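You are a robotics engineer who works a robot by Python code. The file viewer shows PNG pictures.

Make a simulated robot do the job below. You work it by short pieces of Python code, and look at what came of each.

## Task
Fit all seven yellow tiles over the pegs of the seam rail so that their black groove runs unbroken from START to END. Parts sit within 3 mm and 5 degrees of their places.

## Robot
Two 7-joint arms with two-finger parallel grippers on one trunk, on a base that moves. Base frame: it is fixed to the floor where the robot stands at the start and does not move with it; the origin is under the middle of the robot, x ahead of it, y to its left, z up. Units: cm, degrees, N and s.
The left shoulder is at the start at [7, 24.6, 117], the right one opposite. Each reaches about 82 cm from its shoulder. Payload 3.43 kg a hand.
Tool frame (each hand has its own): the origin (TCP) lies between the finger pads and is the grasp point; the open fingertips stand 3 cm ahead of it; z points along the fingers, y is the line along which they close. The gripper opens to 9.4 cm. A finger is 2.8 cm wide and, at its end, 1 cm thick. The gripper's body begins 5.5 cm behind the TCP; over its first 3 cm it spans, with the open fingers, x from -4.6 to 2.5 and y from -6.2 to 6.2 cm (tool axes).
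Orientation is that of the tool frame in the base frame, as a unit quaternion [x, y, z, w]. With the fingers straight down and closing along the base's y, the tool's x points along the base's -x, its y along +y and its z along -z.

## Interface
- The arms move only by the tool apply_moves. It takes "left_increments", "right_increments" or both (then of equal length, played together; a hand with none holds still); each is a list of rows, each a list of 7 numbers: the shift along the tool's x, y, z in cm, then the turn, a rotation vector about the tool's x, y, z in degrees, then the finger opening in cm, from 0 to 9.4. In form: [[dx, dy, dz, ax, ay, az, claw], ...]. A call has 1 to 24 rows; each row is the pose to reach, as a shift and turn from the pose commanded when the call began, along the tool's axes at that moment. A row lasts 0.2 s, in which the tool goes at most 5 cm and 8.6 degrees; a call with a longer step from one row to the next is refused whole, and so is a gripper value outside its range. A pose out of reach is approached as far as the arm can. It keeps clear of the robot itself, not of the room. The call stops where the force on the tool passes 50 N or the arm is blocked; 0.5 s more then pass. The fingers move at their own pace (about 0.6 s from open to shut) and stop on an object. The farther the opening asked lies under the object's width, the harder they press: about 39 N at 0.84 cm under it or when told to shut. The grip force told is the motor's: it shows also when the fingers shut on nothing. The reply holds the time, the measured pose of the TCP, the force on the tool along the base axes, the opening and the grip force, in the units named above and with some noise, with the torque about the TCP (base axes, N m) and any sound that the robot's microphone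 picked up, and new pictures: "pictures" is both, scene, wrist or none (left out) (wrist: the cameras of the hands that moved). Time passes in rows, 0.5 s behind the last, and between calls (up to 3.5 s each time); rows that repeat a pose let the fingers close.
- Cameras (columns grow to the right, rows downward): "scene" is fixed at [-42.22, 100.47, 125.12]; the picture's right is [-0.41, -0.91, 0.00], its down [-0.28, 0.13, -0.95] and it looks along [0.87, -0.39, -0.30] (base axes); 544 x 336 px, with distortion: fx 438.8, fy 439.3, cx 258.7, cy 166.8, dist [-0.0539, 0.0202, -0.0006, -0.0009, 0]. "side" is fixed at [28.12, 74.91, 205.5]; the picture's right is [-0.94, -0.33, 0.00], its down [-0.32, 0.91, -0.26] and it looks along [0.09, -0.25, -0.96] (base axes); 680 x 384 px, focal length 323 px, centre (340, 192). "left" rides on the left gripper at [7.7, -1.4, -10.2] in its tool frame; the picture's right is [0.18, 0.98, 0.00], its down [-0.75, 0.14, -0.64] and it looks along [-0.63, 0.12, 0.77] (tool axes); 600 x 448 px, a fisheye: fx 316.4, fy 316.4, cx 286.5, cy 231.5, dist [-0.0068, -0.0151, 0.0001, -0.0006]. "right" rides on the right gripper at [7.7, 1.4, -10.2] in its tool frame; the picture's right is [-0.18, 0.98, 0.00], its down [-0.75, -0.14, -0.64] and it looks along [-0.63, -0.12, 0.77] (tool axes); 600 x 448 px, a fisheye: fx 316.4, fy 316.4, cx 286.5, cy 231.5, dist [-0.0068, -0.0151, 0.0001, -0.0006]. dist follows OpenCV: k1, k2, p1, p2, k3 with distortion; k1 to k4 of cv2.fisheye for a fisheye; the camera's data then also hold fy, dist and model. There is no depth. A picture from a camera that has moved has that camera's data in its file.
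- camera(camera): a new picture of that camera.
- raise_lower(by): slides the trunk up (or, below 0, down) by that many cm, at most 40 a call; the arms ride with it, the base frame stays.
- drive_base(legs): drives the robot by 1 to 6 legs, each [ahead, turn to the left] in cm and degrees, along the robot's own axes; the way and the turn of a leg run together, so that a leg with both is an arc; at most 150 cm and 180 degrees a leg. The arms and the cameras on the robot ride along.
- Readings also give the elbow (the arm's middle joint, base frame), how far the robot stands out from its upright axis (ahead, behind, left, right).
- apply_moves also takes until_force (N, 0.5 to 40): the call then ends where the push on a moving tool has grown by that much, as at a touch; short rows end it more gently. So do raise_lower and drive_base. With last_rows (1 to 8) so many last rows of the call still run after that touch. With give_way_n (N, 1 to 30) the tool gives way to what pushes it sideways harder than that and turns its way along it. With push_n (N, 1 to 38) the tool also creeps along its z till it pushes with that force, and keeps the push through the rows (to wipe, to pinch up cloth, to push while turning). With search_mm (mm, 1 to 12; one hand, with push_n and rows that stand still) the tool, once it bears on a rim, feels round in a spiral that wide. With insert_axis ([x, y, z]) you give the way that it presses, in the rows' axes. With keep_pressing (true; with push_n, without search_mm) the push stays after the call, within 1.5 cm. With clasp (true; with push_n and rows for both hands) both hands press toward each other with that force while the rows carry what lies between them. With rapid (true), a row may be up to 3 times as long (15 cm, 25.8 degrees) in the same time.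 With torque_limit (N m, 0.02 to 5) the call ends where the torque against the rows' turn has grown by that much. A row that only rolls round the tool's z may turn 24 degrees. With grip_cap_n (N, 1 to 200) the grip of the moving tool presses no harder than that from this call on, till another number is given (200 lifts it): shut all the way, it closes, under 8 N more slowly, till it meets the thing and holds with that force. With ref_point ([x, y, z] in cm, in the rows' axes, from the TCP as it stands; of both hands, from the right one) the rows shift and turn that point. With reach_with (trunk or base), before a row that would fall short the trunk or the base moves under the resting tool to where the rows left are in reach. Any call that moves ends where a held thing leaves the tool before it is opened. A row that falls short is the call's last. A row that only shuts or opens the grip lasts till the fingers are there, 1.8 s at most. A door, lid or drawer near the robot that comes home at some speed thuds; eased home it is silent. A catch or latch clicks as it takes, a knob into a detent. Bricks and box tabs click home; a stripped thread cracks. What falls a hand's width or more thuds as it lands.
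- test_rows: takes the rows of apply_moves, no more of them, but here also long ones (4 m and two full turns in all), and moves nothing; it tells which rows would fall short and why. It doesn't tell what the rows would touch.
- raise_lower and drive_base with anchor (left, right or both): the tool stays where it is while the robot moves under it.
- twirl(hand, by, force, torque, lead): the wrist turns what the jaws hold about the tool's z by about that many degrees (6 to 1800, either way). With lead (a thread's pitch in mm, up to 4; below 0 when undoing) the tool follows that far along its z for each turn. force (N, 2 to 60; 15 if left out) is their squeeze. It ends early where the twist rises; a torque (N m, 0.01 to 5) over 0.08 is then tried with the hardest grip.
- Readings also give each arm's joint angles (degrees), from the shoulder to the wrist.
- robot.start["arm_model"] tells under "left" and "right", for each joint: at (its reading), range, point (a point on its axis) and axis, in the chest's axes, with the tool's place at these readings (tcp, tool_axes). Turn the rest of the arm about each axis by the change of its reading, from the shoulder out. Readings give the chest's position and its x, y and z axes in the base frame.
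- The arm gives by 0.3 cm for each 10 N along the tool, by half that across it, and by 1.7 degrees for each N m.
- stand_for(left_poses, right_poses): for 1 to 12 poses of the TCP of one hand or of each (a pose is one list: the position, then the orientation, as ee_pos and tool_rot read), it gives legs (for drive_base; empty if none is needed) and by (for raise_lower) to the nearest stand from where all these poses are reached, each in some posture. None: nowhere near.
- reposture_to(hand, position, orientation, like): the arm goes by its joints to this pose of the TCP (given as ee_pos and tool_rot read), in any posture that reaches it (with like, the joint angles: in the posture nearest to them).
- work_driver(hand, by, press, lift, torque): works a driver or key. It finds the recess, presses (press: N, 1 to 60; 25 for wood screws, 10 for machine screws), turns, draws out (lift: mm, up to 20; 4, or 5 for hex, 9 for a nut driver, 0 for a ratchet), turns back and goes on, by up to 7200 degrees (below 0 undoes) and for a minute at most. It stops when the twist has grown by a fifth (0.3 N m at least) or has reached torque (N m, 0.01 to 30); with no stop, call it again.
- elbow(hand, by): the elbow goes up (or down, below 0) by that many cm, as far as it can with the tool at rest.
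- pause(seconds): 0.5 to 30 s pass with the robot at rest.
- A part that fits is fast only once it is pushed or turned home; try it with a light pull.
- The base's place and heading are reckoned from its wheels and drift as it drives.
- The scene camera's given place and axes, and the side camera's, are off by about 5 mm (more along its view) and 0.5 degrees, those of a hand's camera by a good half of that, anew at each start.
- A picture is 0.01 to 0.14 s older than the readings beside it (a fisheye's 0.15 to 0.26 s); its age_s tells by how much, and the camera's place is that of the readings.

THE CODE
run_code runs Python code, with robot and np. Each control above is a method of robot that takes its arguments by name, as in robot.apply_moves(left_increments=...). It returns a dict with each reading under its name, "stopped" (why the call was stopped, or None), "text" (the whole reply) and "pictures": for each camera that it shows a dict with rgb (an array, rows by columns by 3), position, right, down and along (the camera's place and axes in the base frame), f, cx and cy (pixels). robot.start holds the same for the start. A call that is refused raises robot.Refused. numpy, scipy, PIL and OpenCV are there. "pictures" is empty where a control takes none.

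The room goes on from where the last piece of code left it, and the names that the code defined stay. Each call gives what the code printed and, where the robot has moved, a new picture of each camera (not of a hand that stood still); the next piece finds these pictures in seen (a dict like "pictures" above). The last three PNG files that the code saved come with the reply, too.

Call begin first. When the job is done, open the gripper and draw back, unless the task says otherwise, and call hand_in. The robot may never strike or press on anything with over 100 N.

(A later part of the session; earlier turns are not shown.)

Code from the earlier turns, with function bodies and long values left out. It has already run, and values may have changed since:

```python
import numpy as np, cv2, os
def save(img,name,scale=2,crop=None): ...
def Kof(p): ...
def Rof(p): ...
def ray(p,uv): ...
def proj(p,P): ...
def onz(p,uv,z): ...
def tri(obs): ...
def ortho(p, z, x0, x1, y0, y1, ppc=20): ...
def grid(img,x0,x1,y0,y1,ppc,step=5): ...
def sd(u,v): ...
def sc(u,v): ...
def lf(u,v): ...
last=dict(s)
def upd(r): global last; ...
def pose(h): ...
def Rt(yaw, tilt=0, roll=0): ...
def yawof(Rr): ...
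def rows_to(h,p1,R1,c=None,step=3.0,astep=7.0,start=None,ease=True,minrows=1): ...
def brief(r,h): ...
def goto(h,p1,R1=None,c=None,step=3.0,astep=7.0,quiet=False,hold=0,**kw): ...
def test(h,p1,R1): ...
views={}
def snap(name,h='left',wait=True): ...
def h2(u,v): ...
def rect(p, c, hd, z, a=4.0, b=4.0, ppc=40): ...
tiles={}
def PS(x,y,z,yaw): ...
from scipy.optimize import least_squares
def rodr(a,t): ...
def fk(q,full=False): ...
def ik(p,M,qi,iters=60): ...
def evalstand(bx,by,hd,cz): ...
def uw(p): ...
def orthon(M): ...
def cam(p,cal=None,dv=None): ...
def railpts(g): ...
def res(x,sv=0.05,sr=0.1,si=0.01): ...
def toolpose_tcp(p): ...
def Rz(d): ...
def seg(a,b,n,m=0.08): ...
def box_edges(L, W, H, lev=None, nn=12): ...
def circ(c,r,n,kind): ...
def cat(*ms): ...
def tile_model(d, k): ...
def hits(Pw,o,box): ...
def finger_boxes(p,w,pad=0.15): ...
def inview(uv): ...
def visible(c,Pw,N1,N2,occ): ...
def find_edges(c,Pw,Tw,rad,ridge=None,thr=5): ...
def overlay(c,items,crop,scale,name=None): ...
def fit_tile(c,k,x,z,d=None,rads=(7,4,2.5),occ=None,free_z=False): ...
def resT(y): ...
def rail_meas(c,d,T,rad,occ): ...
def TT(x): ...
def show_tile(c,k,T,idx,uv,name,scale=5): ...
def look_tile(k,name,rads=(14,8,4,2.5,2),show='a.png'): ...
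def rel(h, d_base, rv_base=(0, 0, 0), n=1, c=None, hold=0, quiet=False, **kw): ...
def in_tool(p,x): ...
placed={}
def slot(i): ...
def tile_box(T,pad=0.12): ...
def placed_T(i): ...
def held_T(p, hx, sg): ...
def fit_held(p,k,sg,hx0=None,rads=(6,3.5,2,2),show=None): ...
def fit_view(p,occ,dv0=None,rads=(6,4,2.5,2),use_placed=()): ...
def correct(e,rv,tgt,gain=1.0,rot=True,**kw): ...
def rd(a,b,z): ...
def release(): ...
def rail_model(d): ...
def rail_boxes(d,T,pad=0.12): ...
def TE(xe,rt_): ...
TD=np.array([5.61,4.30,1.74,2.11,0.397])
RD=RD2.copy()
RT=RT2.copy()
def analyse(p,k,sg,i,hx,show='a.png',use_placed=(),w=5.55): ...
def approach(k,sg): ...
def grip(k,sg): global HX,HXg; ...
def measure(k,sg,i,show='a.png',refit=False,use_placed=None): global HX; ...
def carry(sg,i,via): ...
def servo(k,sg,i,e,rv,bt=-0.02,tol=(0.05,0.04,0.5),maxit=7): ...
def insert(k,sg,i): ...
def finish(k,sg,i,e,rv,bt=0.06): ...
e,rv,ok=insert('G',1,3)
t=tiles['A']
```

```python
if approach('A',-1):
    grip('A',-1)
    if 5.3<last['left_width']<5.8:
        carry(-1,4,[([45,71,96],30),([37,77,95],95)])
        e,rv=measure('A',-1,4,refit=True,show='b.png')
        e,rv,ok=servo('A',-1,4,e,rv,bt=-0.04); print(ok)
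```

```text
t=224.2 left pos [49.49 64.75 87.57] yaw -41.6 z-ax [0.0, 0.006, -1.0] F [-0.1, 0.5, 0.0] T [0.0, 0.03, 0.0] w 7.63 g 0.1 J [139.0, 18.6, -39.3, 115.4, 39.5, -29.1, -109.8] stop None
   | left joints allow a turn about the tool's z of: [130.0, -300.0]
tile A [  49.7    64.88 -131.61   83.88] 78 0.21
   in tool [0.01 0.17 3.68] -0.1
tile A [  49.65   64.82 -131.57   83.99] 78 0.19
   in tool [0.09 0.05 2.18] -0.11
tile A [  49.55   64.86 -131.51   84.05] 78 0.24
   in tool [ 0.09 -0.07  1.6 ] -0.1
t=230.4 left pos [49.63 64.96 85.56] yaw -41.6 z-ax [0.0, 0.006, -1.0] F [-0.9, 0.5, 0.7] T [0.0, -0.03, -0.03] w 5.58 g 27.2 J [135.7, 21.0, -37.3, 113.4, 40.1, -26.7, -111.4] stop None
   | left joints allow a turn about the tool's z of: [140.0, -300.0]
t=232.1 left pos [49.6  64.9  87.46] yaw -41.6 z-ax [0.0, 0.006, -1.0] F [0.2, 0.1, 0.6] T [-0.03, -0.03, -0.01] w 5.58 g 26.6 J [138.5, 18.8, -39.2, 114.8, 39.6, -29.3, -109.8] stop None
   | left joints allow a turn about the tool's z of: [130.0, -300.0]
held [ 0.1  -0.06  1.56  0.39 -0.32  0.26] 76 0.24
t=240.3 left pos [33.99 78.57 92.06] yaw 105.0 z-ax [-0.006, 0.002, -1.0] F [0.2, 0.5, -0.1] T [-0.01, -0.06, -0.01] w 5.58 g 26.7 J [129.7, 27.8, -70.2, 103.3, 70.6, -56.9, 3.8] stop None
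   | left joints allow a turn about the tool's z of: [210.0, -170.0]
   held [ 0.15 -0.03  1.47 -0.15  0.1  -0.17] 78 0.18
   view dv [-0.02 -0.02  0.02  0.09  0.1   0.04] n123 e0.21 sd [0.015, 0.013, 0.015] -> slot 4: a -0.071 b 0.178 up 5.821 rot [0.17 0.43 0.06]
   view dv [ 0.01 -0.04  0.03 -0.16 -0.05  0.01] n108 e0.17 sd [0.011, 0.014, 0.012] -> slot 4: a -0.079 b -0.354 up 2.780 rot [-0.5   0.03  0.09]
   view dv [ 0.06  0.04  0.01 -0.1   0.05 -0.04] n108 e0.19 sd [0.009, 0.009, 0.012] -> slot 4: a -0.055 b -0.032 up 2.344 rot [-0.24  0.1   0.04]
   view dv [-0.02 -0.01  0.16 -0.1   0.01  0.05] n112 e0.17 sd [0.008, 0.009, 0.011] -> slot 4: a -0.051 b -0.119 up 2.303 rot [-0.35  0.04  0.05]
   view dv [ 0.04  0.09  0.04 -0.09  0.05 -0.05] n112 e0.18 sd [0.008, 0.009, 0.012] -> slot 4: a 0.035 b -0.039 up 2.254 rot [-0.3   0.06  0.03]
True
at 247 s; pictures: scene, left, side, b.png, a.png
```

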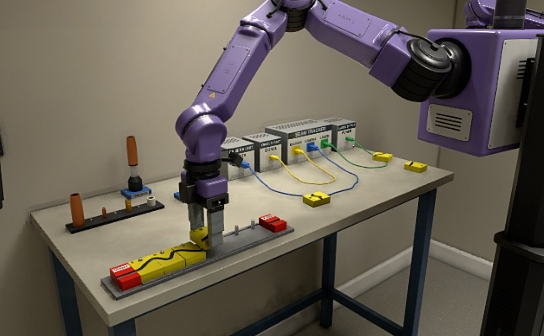

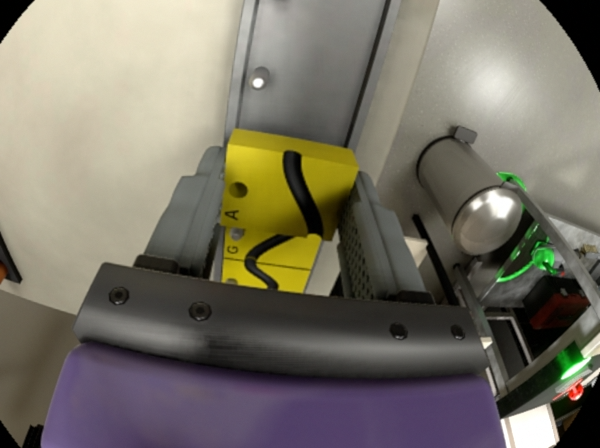

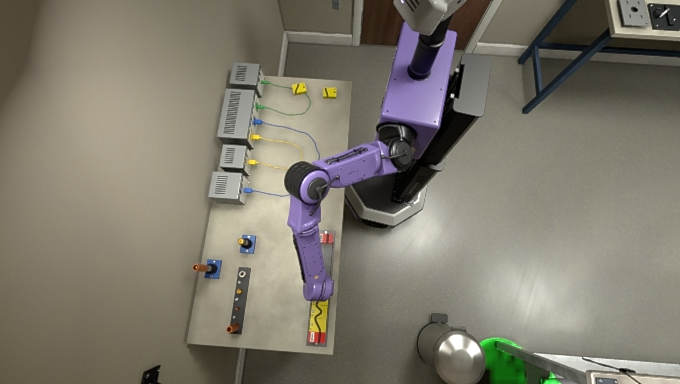

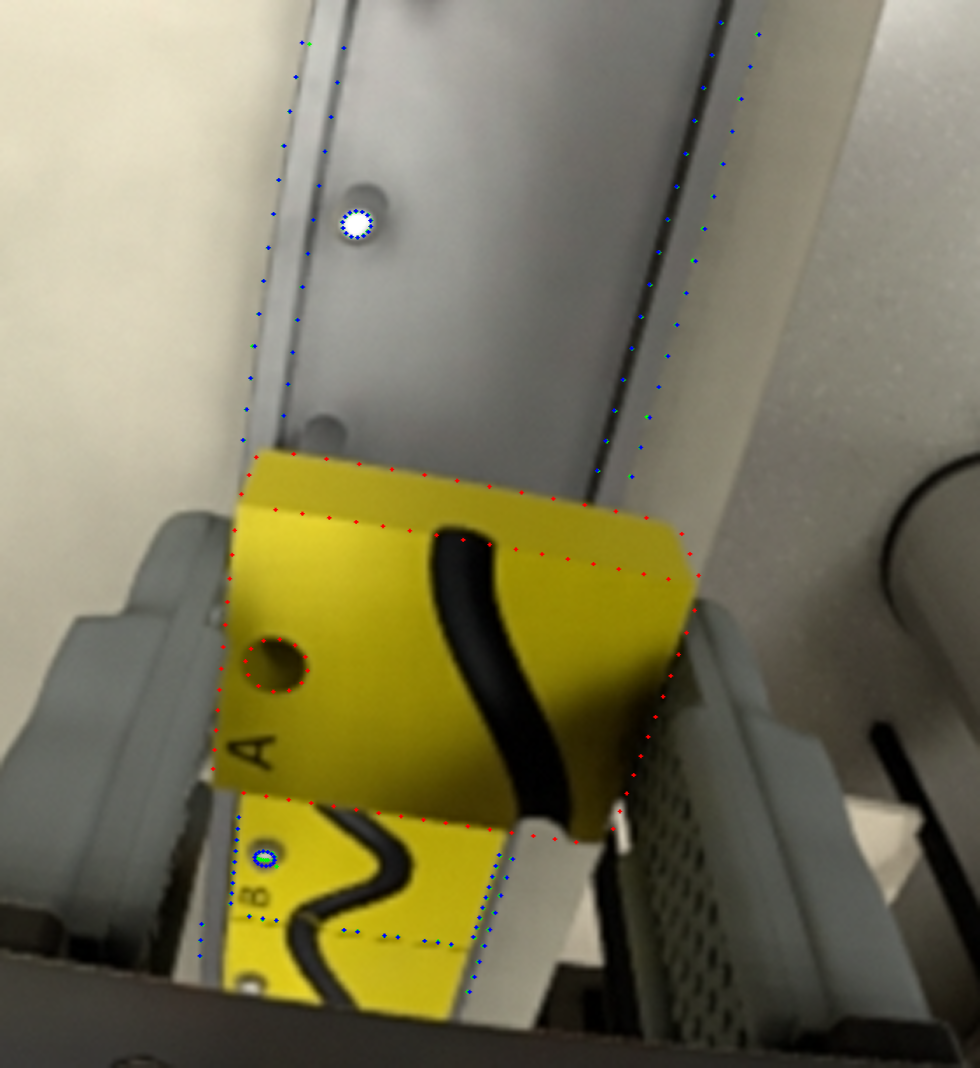

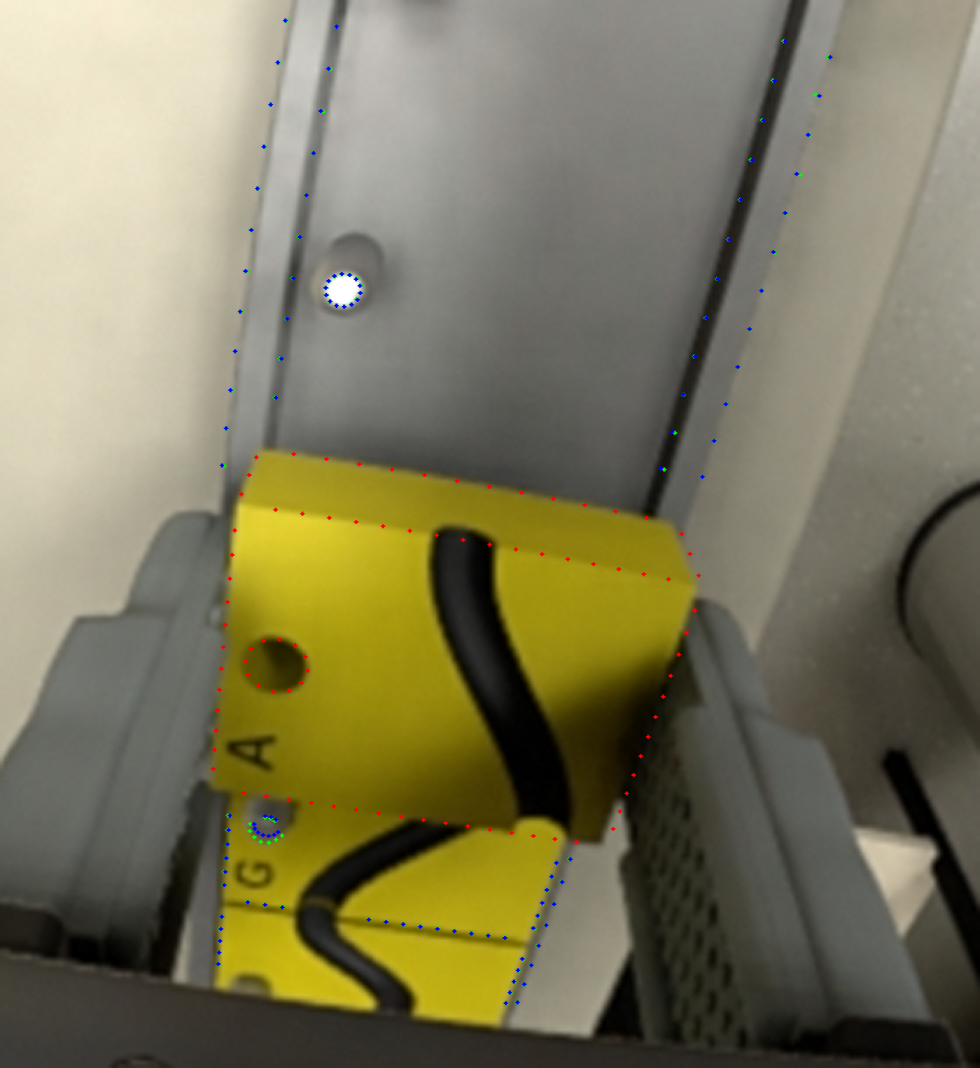

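```python
def fit_held(p,k,sg,hx0=None,rads=(6,3.5,2,2),show=None):
    c=cam(p); hx=np.array([0,-0.05,1.62,0.2,0,0.2]) if hx0 is None else np.array(hx0,float); m=tile_model(TD,k); z0=hx[2]
    for rad in rads:
        t,Rr=held_T(p,hx,sg); Pw=Rr.apply(m[0])+t
        ok=m[5]&visible(c,Pw,Rr.apply(m[2]),Rr.apply(m[3]),[])&~((m[4]==1)&(np.abs(m[1][:,1])>.5))
        side=(m[4]==0)&(np.abs(m[1][:,1])>.5); ok&=~(side&(proj(c,Pw)[:,1]>np.where(proj(c,Pw)[:,0]<290,168,190)))
        uv,nr,g=find_edges(c,Pw[ok],Rr.apply(m[1][ok]),rad,thr=2.5); idx=np.where(ok)[0][g];uv=uv[g];nr=nr[g]
        def fn(y):
            t,Rr=held_T(p,y,sg); e=((proj(c,Rr.apply(m[0][idx])+t)-uv)*nr).sum(1); fs=max(0.35,rad/6)
            return np.r_[np.sign(e)*np.sqrt(np.log1p((e/fs)**2)),(y[3]-0.2)/0.1,(y[4]-0)/0.4,(y[5]-0.2)/0.1,(y[1]+0.05)/0.01,(y[2]-z0)/0.06]
        f=least_squares(fn,hx); hx=f.x
    if show: show_tile(c,k,held_T(p,hx,sg),idx,uv,show,4)
    return hx,len(idx),np.median(np.abs(f.fun))*0.35
for v in('hA','m'): print(fit_held(views[v],'A',-1,[0.09,-0.05,1.6,0.2,0,0.2],rads=(3,2,2),show='b.png'))
HX=fit_held(views['m'],'A',-1,[0.09,-0.05,1.6,0.2,0,0.2],rads=(3,2,2))[0]
e,rv=measure('A',-1,4)
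e,rv,ok=servo('A',-1,4,e,rv,bt=-0.04); print(ok)
```

```text
(array([ 0.1 , -0.05,  1.56,  0.24, -0.31,  0.15]), 60, np.float64(0.20983451385165772))
(array([ 0.12, -0.05,  1.54,  0.25, -0.05,  0.14]), 57, np.float64(0.1719119120519567))
   view dv [ 0.03  0.08  0.05 -0.12  0.02 -0.05] n113 e0.18 sd [0.008, 0.009, 0.011] -> slot 4: a 0.068 b -0.010 up 2.195 rot [-0.2  -0.36 -0.28]
   view dv [ 0.04  0.09  0.05 -0.13  0.03 -0.05] n113 e0.17 sd [0.008, 0.009, 0.011] -> slot 4: a 0.071 b -0.008 up 2.196 rot [-0.2  -0.35 -0.29]
   view dv [-0.03 -0.01  0.02 -0.09  0.03  0.12] n110 e0.18 sd [0.009, 0.009, 0.011] -> slot 4: a -0.057 b -0.017 up 2.174 rot [-0.2  -0.3  -0.26]
   view dv [ 0.03 -0.05  0.03 -0.07 -0.01  0.01] n110 e0.18 sd [0.009, 0.009, 0.012] -> slot 4: a -0.041 b -0.002 up 2.243 rot [-0.2  -0.25 -0.27]
True
at 251 s; pictures: scene, side, b.png, a.png
```

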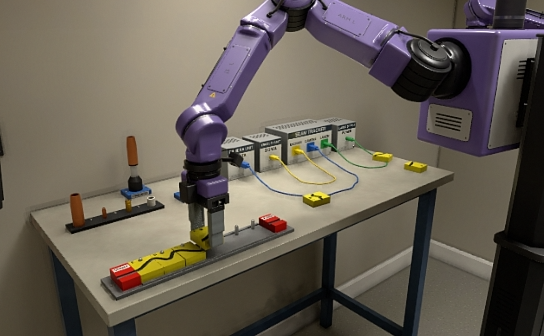

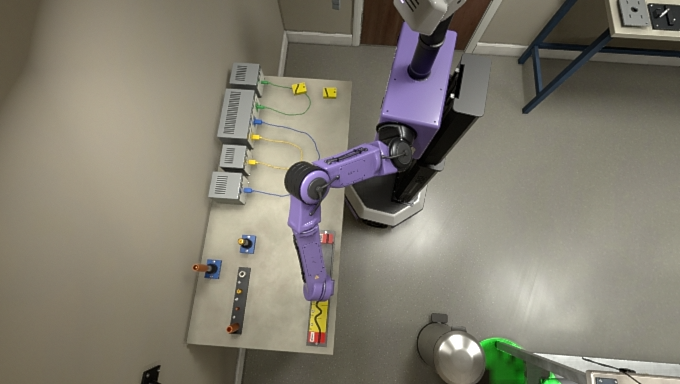

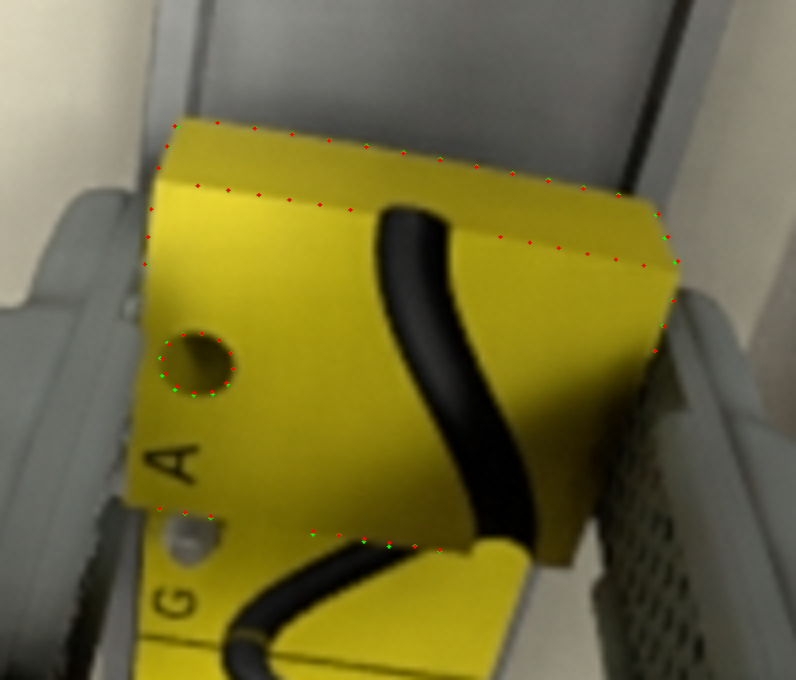

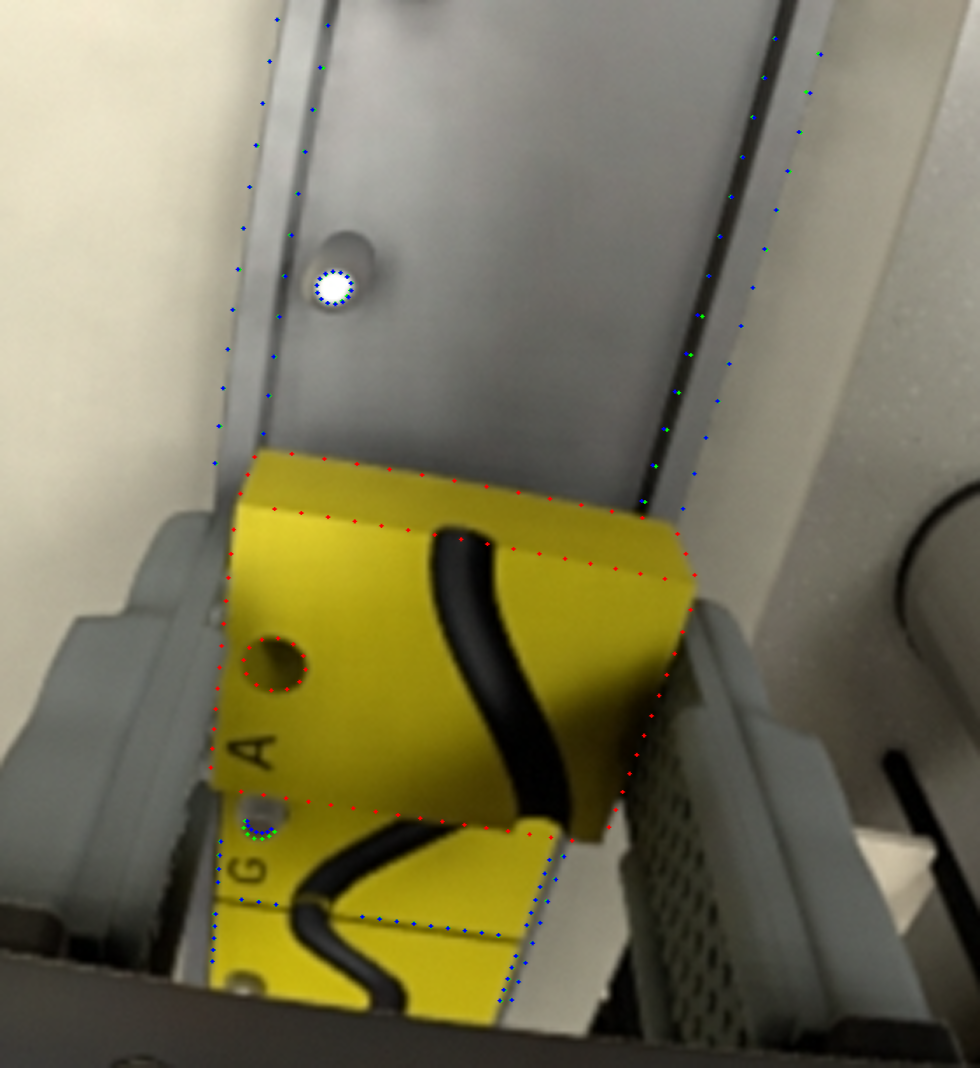

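```python
def insert(k,sg,i,e,bt=-0.04):
    r=rel('left',rd(-0.5*e[0],0.7*(bt-e[1]),-0.95),n=10,until_force=5)
    e,rv=measure(k,sg,i)
    if r['stopped']: return e,rv,False
    r=rel('left',rd(-e[0]*0.7,np.clip(0.6*(0.03-e[1]),-0.02,0.08),-1.8),n=18,until_force=5)
    e,rv=measure(k,sg,i)
    return e,rv,e[2]<0.12
e,rv,ok=insert('A',-1,4,e); print(ok)
```

```text
t=253.5 left pos [33.86 78.46 87.54] yaw 104.9 z-ax [0.003, -0.002, -1.0] F [0.1, 0.7, -1.0] T [-0.02, -0.01, 0.0] w 5.58 g 26.8 J [126.0, 32.5, -65.0, 101.4, 72.7, -52.0, 0.1] stop None
   | left joints allow a turn about the tool's z of: [210.0, -170.0]
   view dv [-0.06  0.07 -0.01 -0.19  0.01  0.1 ] n113 e0.25 sd [0.008, 0.008, 0.012] -> slot 4: a 0.003 b -0.021 up 1.358 rot [-0.36 -0.32 -0.23]
t=257.8 left pos [33.88 78.37 86.39] yaw 105.0 z-ax [0.002, -0.004, -1.0] F [0.2, -0.2, 1.9] T [-0.04, 0.02, 0.01] w 5.58 g 27.3 J [125.0, 34.0, -63.2, 100.7, 72.6, -50.2, -0.6] stop stopped in row 16 (left hand): the force on the tool changed by as much as was asked; the commanded pose now lies on the row's line, as far along as the tool got
   | left joints allow a turn about the tool's z of: [210.0, -170.0]
   | stopped in row 16 (left hand): the force on the tool changed by as much as was asked; the commanded pose now lies on the row's line, as far along as the tool got
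   view dv [-0.   -0.06  0.07 -0.17 -0.08  0.18] n94 e0.34 sd [0.005, 0.008, 0.013] -> slot 4: a -0.010 b -0.109 up 0.069 rot [-0.36 -0.33 -0.08]
True
at 258 s; pictures: scene, left, side, a.png
```

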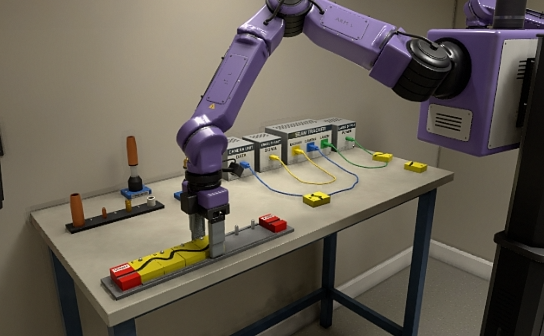

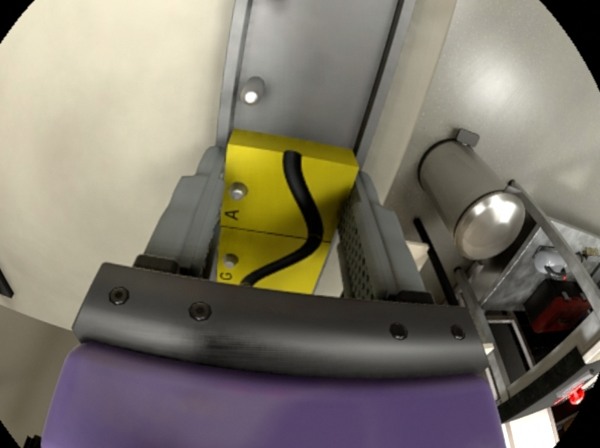

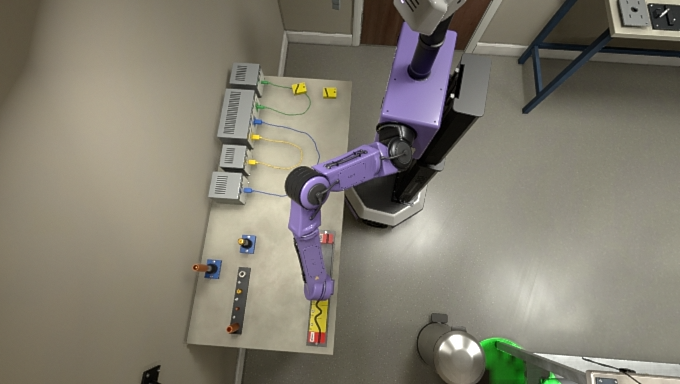

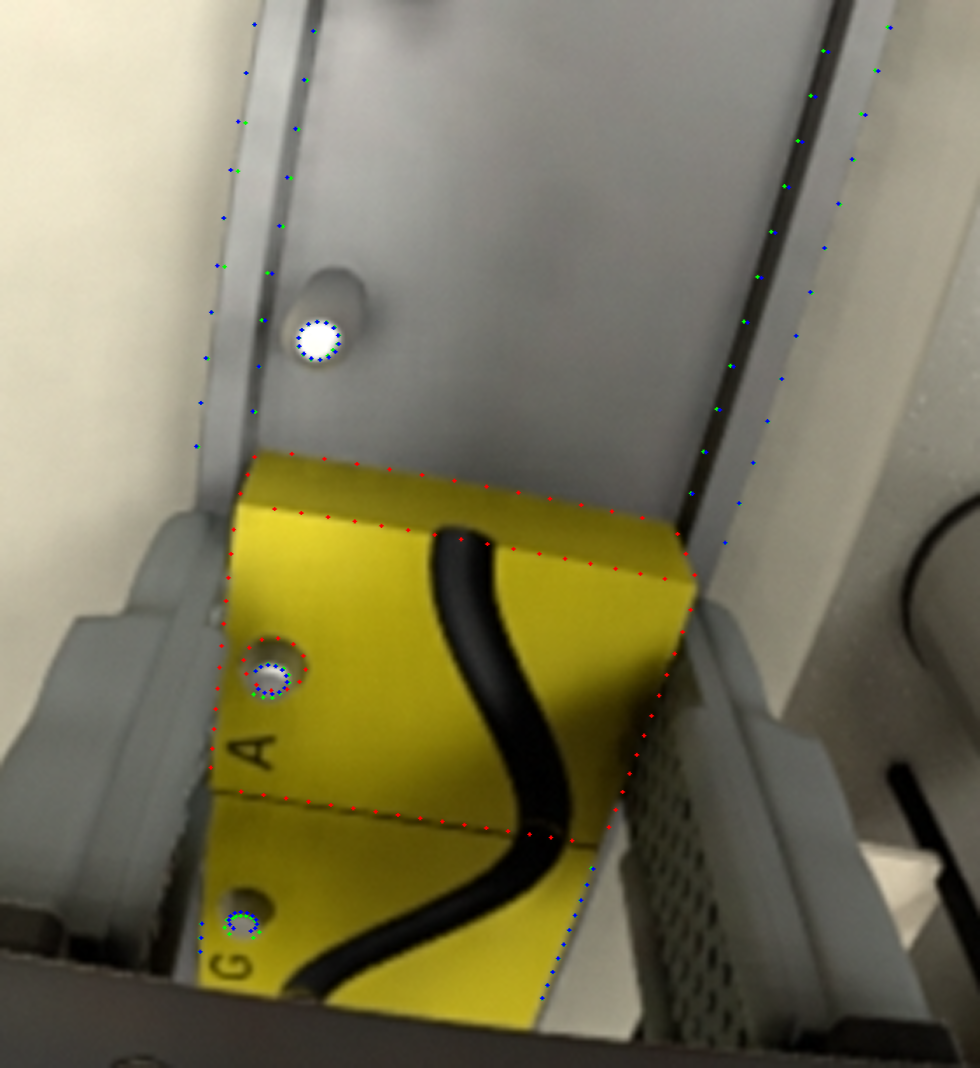

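```python
def finish(k,sg,i,e,rv,bt=0.03):
    for it in range(3):
        b=e[1]+0.55*e[2]*(-sg)   # take out the depth bias along the line of sight
        if b>=bt-0.015: break
        r=rel('left',rd(-e[0]*0.5,np.clip(bt-b+0.04,0.06,0.16),0.0),[0,0,-0.5*rv[2]],n=3,hold=2,until_force=4)
        e,rv=measure(k,sg,i,show=None)
        if r['stopped'] or np.dot(r['left_contact_force'],rd(0,1,0))<-2: break
    b=e[1]+0.55*e[2]*(-sg)
    placed[i]=(k,[round(float(q),3) for q in(e[0],(4-i)*RD[0]+b,rv[2])])
    release()
    p=snap('after'+k); save(p['rgb'],'c.png',3,(130,0,470,310))
finish('A',-1,4,e,rv); print(placed)
goto('left',[38,74,96],Rt(90),quiet=True)
goto('left',[48,58,95],Rt(30),quiet=True)
t=tiles['F']; print(t)
test('left',[t[0],t[1],92],Rt(t[2]-90))
test('left',[t[0],t[1],85.5],Rt(t[2]-90))
```

```text
t=259.4 left pos [33.94 78.43 86.36] yaw 104.9 z-ax [0.003, -0.002, -1.0] F [0.7, -0.9, 0.0] T [-0.03, 0.0, -0.01] w 5.58 g 27.1 J [125.0, 34.2, -63.2, 100.4, 72.5, -50.3, -0.6] stop None
   | left joints allow a turn about the tool's z of: [210.0, -170.0]
   view dv [-0.03  0.03  0.06 -0.23 -0.02  0.19] n98 e0.34 sd [0.006, 0.007, 0.012] -> slot 4: a -0.027 b -0.022 up 0.046 rot [-0.48 -0.2  -0.15]
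t=261.1 left pos [33.94 78.44 86.37] yaw 104.8 z-ax [0.004, -0.005, -1.0] F [1.3, -3.0, -0.2] T [-0.08, -0.02, -0.09] w 5.58 g 27.2 J [125.0, 34.4, -63.2, 100.2, 72.4, -50.5, -0.6] stop None
   | left joints allow a turn about the tool's z of: [210.0, -170.0]
   view dv [-0.03  0.02  0.08 -0.22 -0.04  0.18] n98 e0.32 sd [0.005, 0.007, 0.012] -> slot 4: a -0.024 b -0.021 up 0.068 rot [-0.57 -0.24 -0.26]
t=265.1 left pos [33.81 78.69 89.88] yaw 105.0 z-ax [0.003, -0.002, -1.0] F [-0.2, 0.1, -0.7] T [0.0, -0.02, 0.05] w 7.66 g 0.0 J [128.6, 30.9, -67.8, 101.9, 70.8, -54.4, 2.2] stop None
   | left joints allow a turn about the tool's z of: [210.0, -170.0]
{1: ('E', [-0.01, 13.25, -0.1]), 2: ('B', [np.float64(-0.036286068180522116), np.float64(8.812922849637934), np.float64(-0.17582197196808505)]), 3: ('G', [np.float64(-0.03900569562171575), np.float64(4.371801889530908), np.float64(0.07426998818003937)]), 4: ('A', [-0.024, 0.016, -0.263])}
[np.float64(47.99319525872469), np.float64(44.673411892687895), np.float64(98.892223000911)]
left hand would fall short: row 2 (row 2: joint 4 at its end (1 is at the shoulder); short by 1.6 cm and 2.0 degrees; the last pose is in reach with the trunk moved by 5.0 cm; with reach_with the robot looks for a place from which the rows are in reach)
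every row is in reach
at 269 s; pictures: scene, left, side, c.png
```

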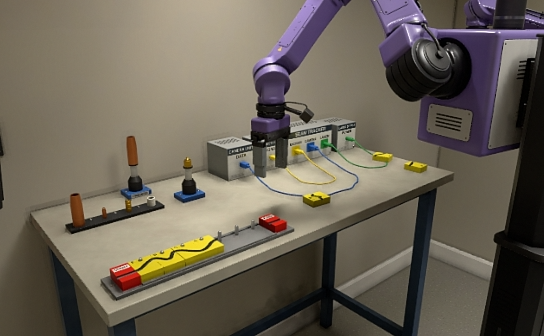

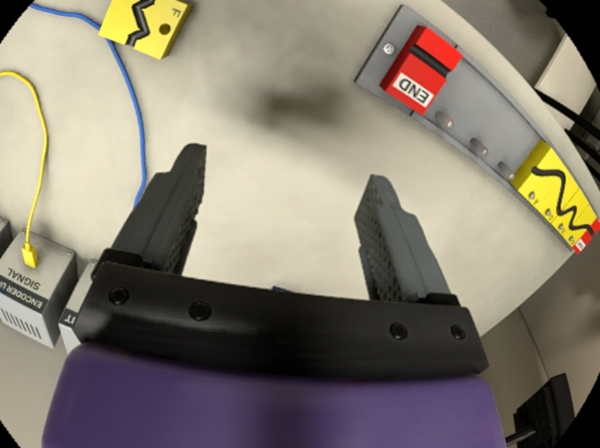

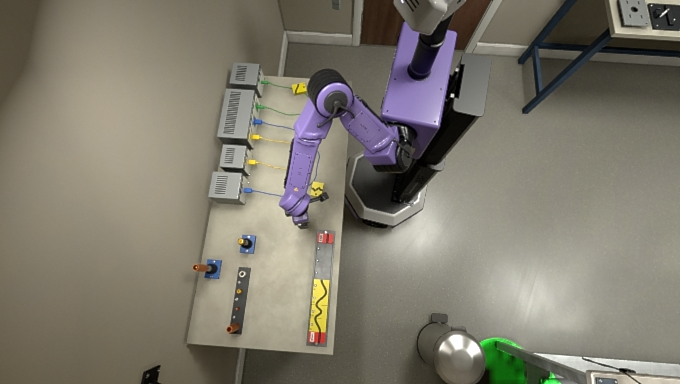

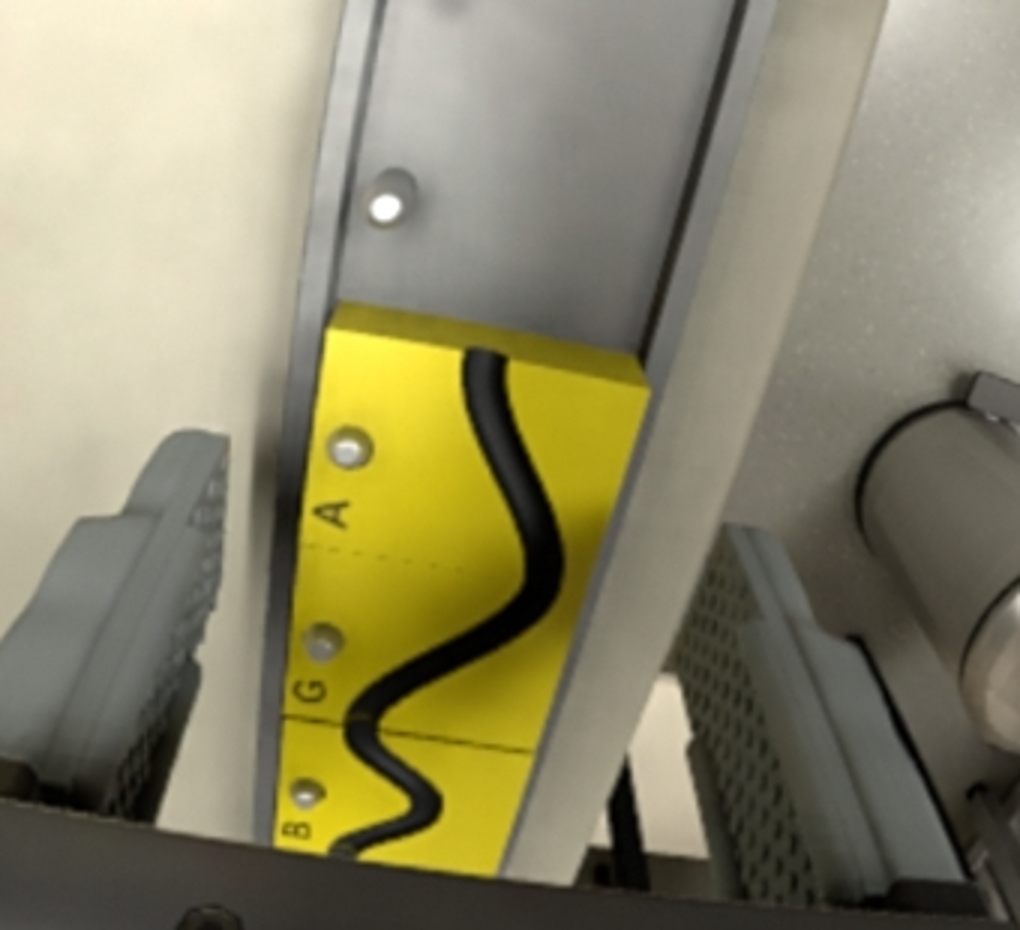

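```python
r=upd(robot.raise_lower(by=6)); brief(r,'left'); print(r['chest position'])
test('left',[t[0],t[1],91],Rt(t[2]-90))
goto('left',[t[0]+1,t[1]+4,93],Rt(t[2]-90),c=7.6)
goto('left',[t[0],t[1],90.5],Rt(t[2]-90),step=1.5)
x=look_tile('F','F3')
```

```text
t=270.4 left pos [ 48.12  57.71 101.08] yaw 29.8 z-ax [0.001, -0.002, -1.0] F [-0.2, -0.2, 0.5] T [0.01, 0.04, 0.01] w 7.66 g 0.1 J [144.3, -8.3, -44.4, 131.8, 64.1, -44.5, -45.2] stop None
[20.94, 11.2, 122.92]
every row is in reach
t=272.0 left pos [48.99 48.59 92.99] yaw 9.1 z-ax [-0.002, -0.0, -1.0] F [-0.3, 0.8, -0.7] T [-0.02, 0.01, 0.0] w 7.66 g 0.0 J [141.0, -2.2, -22.0, 137.3, 73.1, -19.0, -74.9] stop None
   | left joints allow a turn about the tool's z of: [230.0, -250.0]
t=273.5 left pos [47.93 44.6  90.67] yaw 9.1 z-ax [-0.002, -0.0, -1.0] F [0.1, 0.7, -0.2] T [0.0, -0.04, 0.01] w 7.66 g 0.1 J [141.0, 11.1, -11.7, 139.9, 75.6, 1.3, -88.4] stop None
   | left joints allow a turn about the tool's z of: [320.0, -310.0]
tile F [47.91 44.64 99.24 83.99] 73 0.19
at 274 s; pictures: scene, right, left, side, a.png
```

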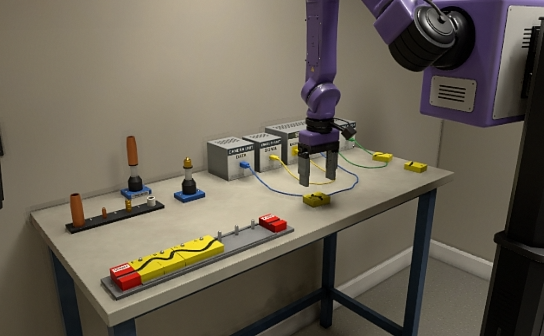

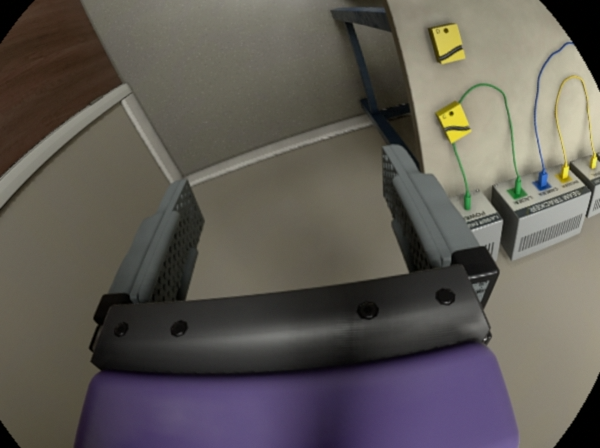

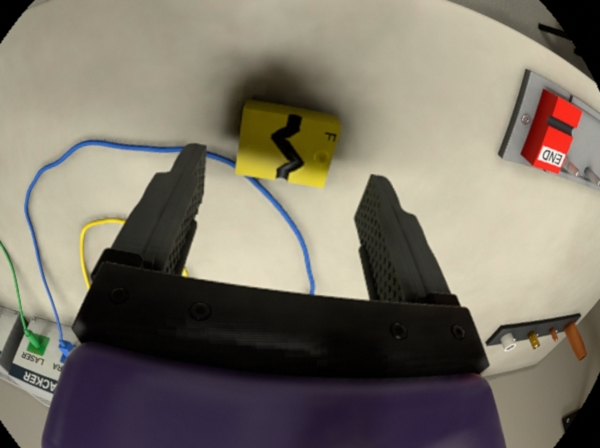

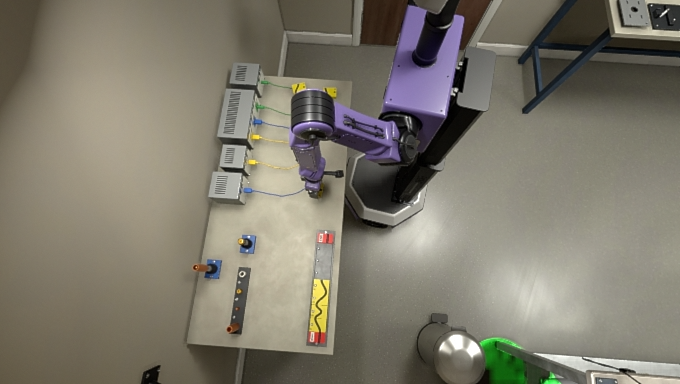

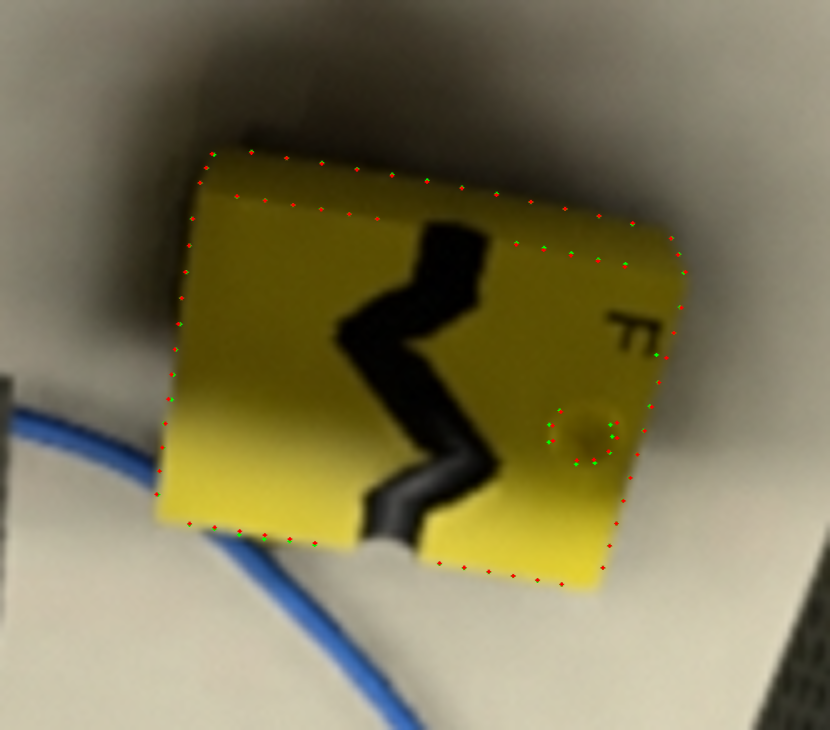

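```python
if approach('F',1): grip('F',1)
```

```text
t=275.7 left pos [47.95 44.76 87.72] yaw 9.1 z-ax [0.008, -0.003, -1.0] F [0.6, 0.7, 0.1] T [-0.01, 0.01, 0.01] w 7.66 g 0.0 J [136.2, 25.2, -8.6, 136.9, 60.9, 14.3, -87.8] stop None
   | left joints allow a turn about the tool's z of: [240.0, -360.0]
tile F [47.85 44.76 99.36 83.92] 69 0.18
   in tool [ 0.02 -0.09  3.89] 0.27
tile F [48.   44.6  99.31 83.89] 72 0.21
   in tool [-0.05  0.11  2.09] 0.3
tile F [48.04 44.63 99.18 84.08] 72 0.18
   in tool [-0.01 -0.07  1.54] -0.28
t=281.9 left pos [47.92 44.74 85.42] yaw 9.5 z-ax [0.006, -0.003, -1.0] F [-0.1, -0.9, 0.3] T [0.02, 0.0, -0.01] w 5.54 g 26.8 J [130.6, 30.7, -5.8, 134.0, 53.9, 19.4, -86.0] stop None
   | left joints allow a turn about the tool's z of: [230.0, -310.0]
t=283.6 left pos [47.85 44.83 87.71] yaw 9.5 z-ax [0.006, -0.003, -1.0] F [-0.7, 0.4, -0.2] T [-0.03, 0.02, 0.01] w 5.54 g 26.3 J [135.7, 26.6, -8.3, 136.6, 60.5, 15.6, -88.4] stop None
   | left joints allow a turn about the tool's z of: [240.0, -360.0]
held [ 0.   -0.04  1.53  0.15  0.26  0.28] 60 0.18
at 284 s; pictures: scene, left, side, a.png, b.png
```

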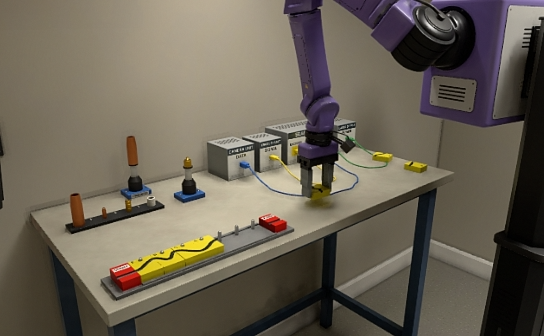

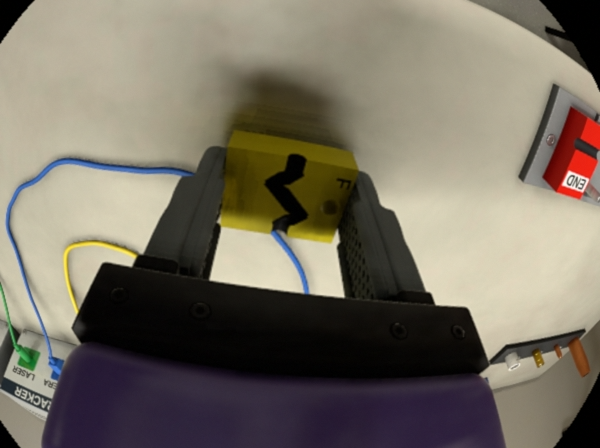

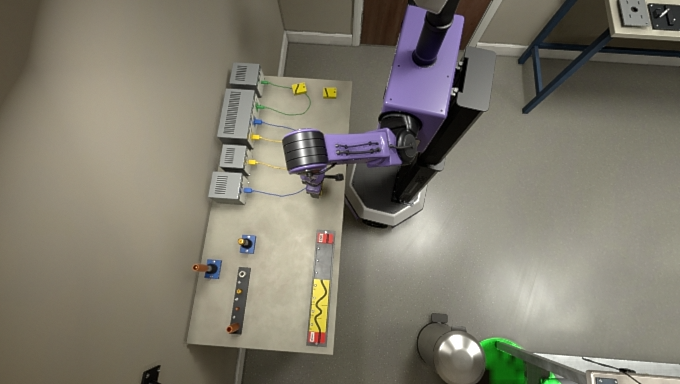

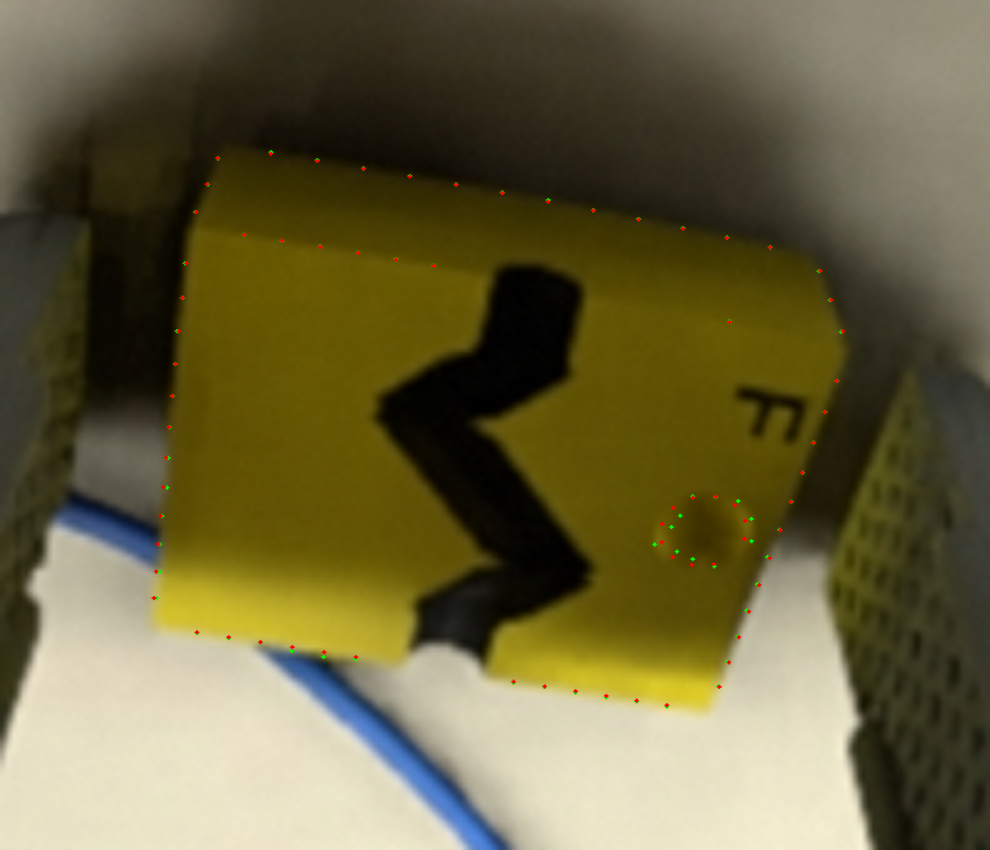

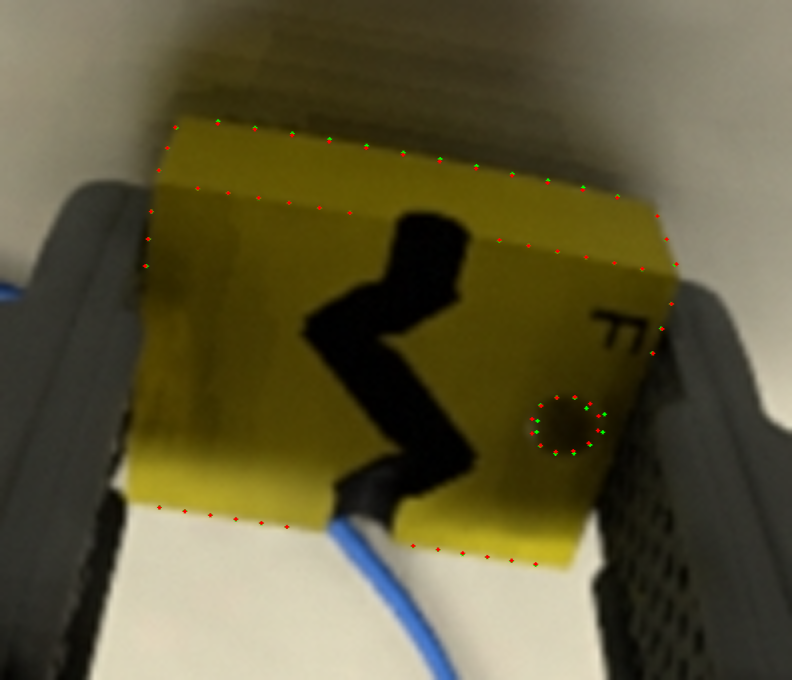

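```python
goto('left',[49.5,47,92],Rt(9),step=1.5)
goto('left',[51,58,95],Rt(9),step=1.5)
goto('left',[42,72,96],Rt(0),step=2)
S=slot(5); test('left',[S[0],S[1],92],Rt(RT[2]-90)); test('left',[S[0],S[1],86.3],Rt(RT[2]-90))
```

```text
t=285.5 left pos [49.61 46.77 91.8 ] yaw 8.8 z-ax [0.0, -0.002, -1.0] F [0.6, 0.2, 0.1] T [0.0, -0.01, 0.02] w 5.54 g 26.8 J [139.4, -1.5, -17.9, 136.5, 74.3, -15.6, -75.0] stop None
   | left joints allow a turn about the tool's z of: [240.0, -250.0]
t=287.7 left pos [51.   58.16 95.17] yaw 9.2 z-ax [-0.002, 0.002, -1.0] F [-0.2, 0.9, -0.5] T [0.0, -0.01, 0.0] w 5.54 g 26.3 J [136.1, 0.6, -37.2, 124.2, 64.2, -34.6, -67.4] stop None
   | left joints allow a turn about the tool's z of: [200.0, -240.0]
t=290.0 left pos [42.1  71.96 96.18] yaw 0.1 z-ax [-0.004, 0.002, -1.0] F [0.1, 0.4, -0.1] T [0.01, -0.01, -0.01] w 5.54 g 27.0 J [137.1, 21.0, -56.0, 111.8, 55.7, -41.6, -88.2] stop None
   | left joints allow a turn about the tool's z of: [130.0, -270.0]
every row is in reach
every row is in reach
at 290 s; pictures: scene, left, side
```

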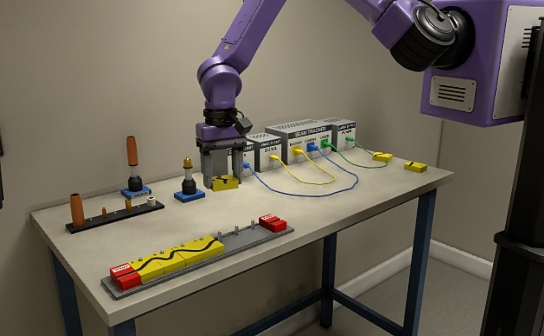

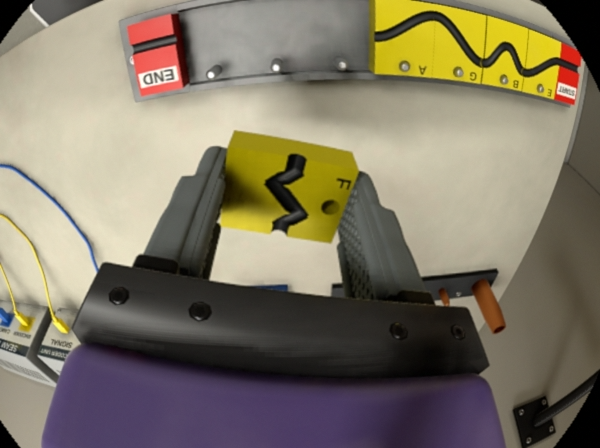

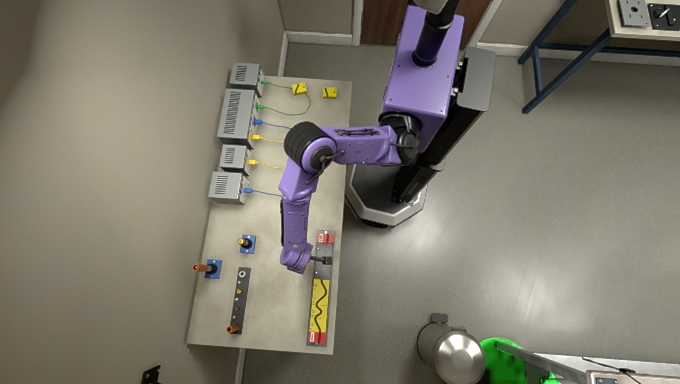

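```python
goto('left',[S[0],S[1],92],Rt(RT[2]-90),step=2,astep=5)
e,rv=measure('F',1,5,refit=True,show='b.png')
e,rv,ok=servo('F',1,5,e,rv,bt=-0.03); print(ok)
```

```text
t=293.6 left pos [35.2  74.13 91.59] yaw -74.9 z-ax [0.005, -0.004, -1.0] F [-0.2, 0.6, -0.7] T [-0.02, 0.02, 0.01] w 5.54 g 26.1 J [151.2, 40.8, -61.3, 109.5, 28.9, -28.1, -161.3] stop None
   | left joints allow a turn about the tool's z of: [40.0, -360.0]
   held [ 0.   -0.05  1.52  0.15  0.17  0.29] 60 0.17
   view dv [ 0.15 -0.08  0.14  0.04  0.12  0.06] n169 e0.24 sd [0.013, 0.009, 0.012] -> slot 5: a -0.086 b -0.106 up 5.414 rot [ 0.01  0.16 -0.18]
   view dv [ 0.1  -0.22 -0.04  0.    0.17  0.11] n148 e0.23 sd [0.01, 0.007, 0.01] -> slot 5: a -0.096 b -0.007 up 2.964 rot [ 0.29 -0.21 -0.16]
   view dv [ 0.05 -0.02  0.05  0.18  0.05  0.1 ] n124 e0.23 sd [0.009, 0.009, 0.01] -> slot 5: a 0.092 b 0.076 up 2.214 rot [ 0.34 -0.27 -0.2 ]
   view dv [0.01 0.04 0.01 0.14 0.15 0.09] n122 e0.25 sd [0.009, 0.008, 0.013] -> slot 5: a -0.016 b -0.066 up 2.286 rot [ 0.29 -0.2  -0.16]
True
at 299 s; pictures: scene, left, side, b.png, a.png
```

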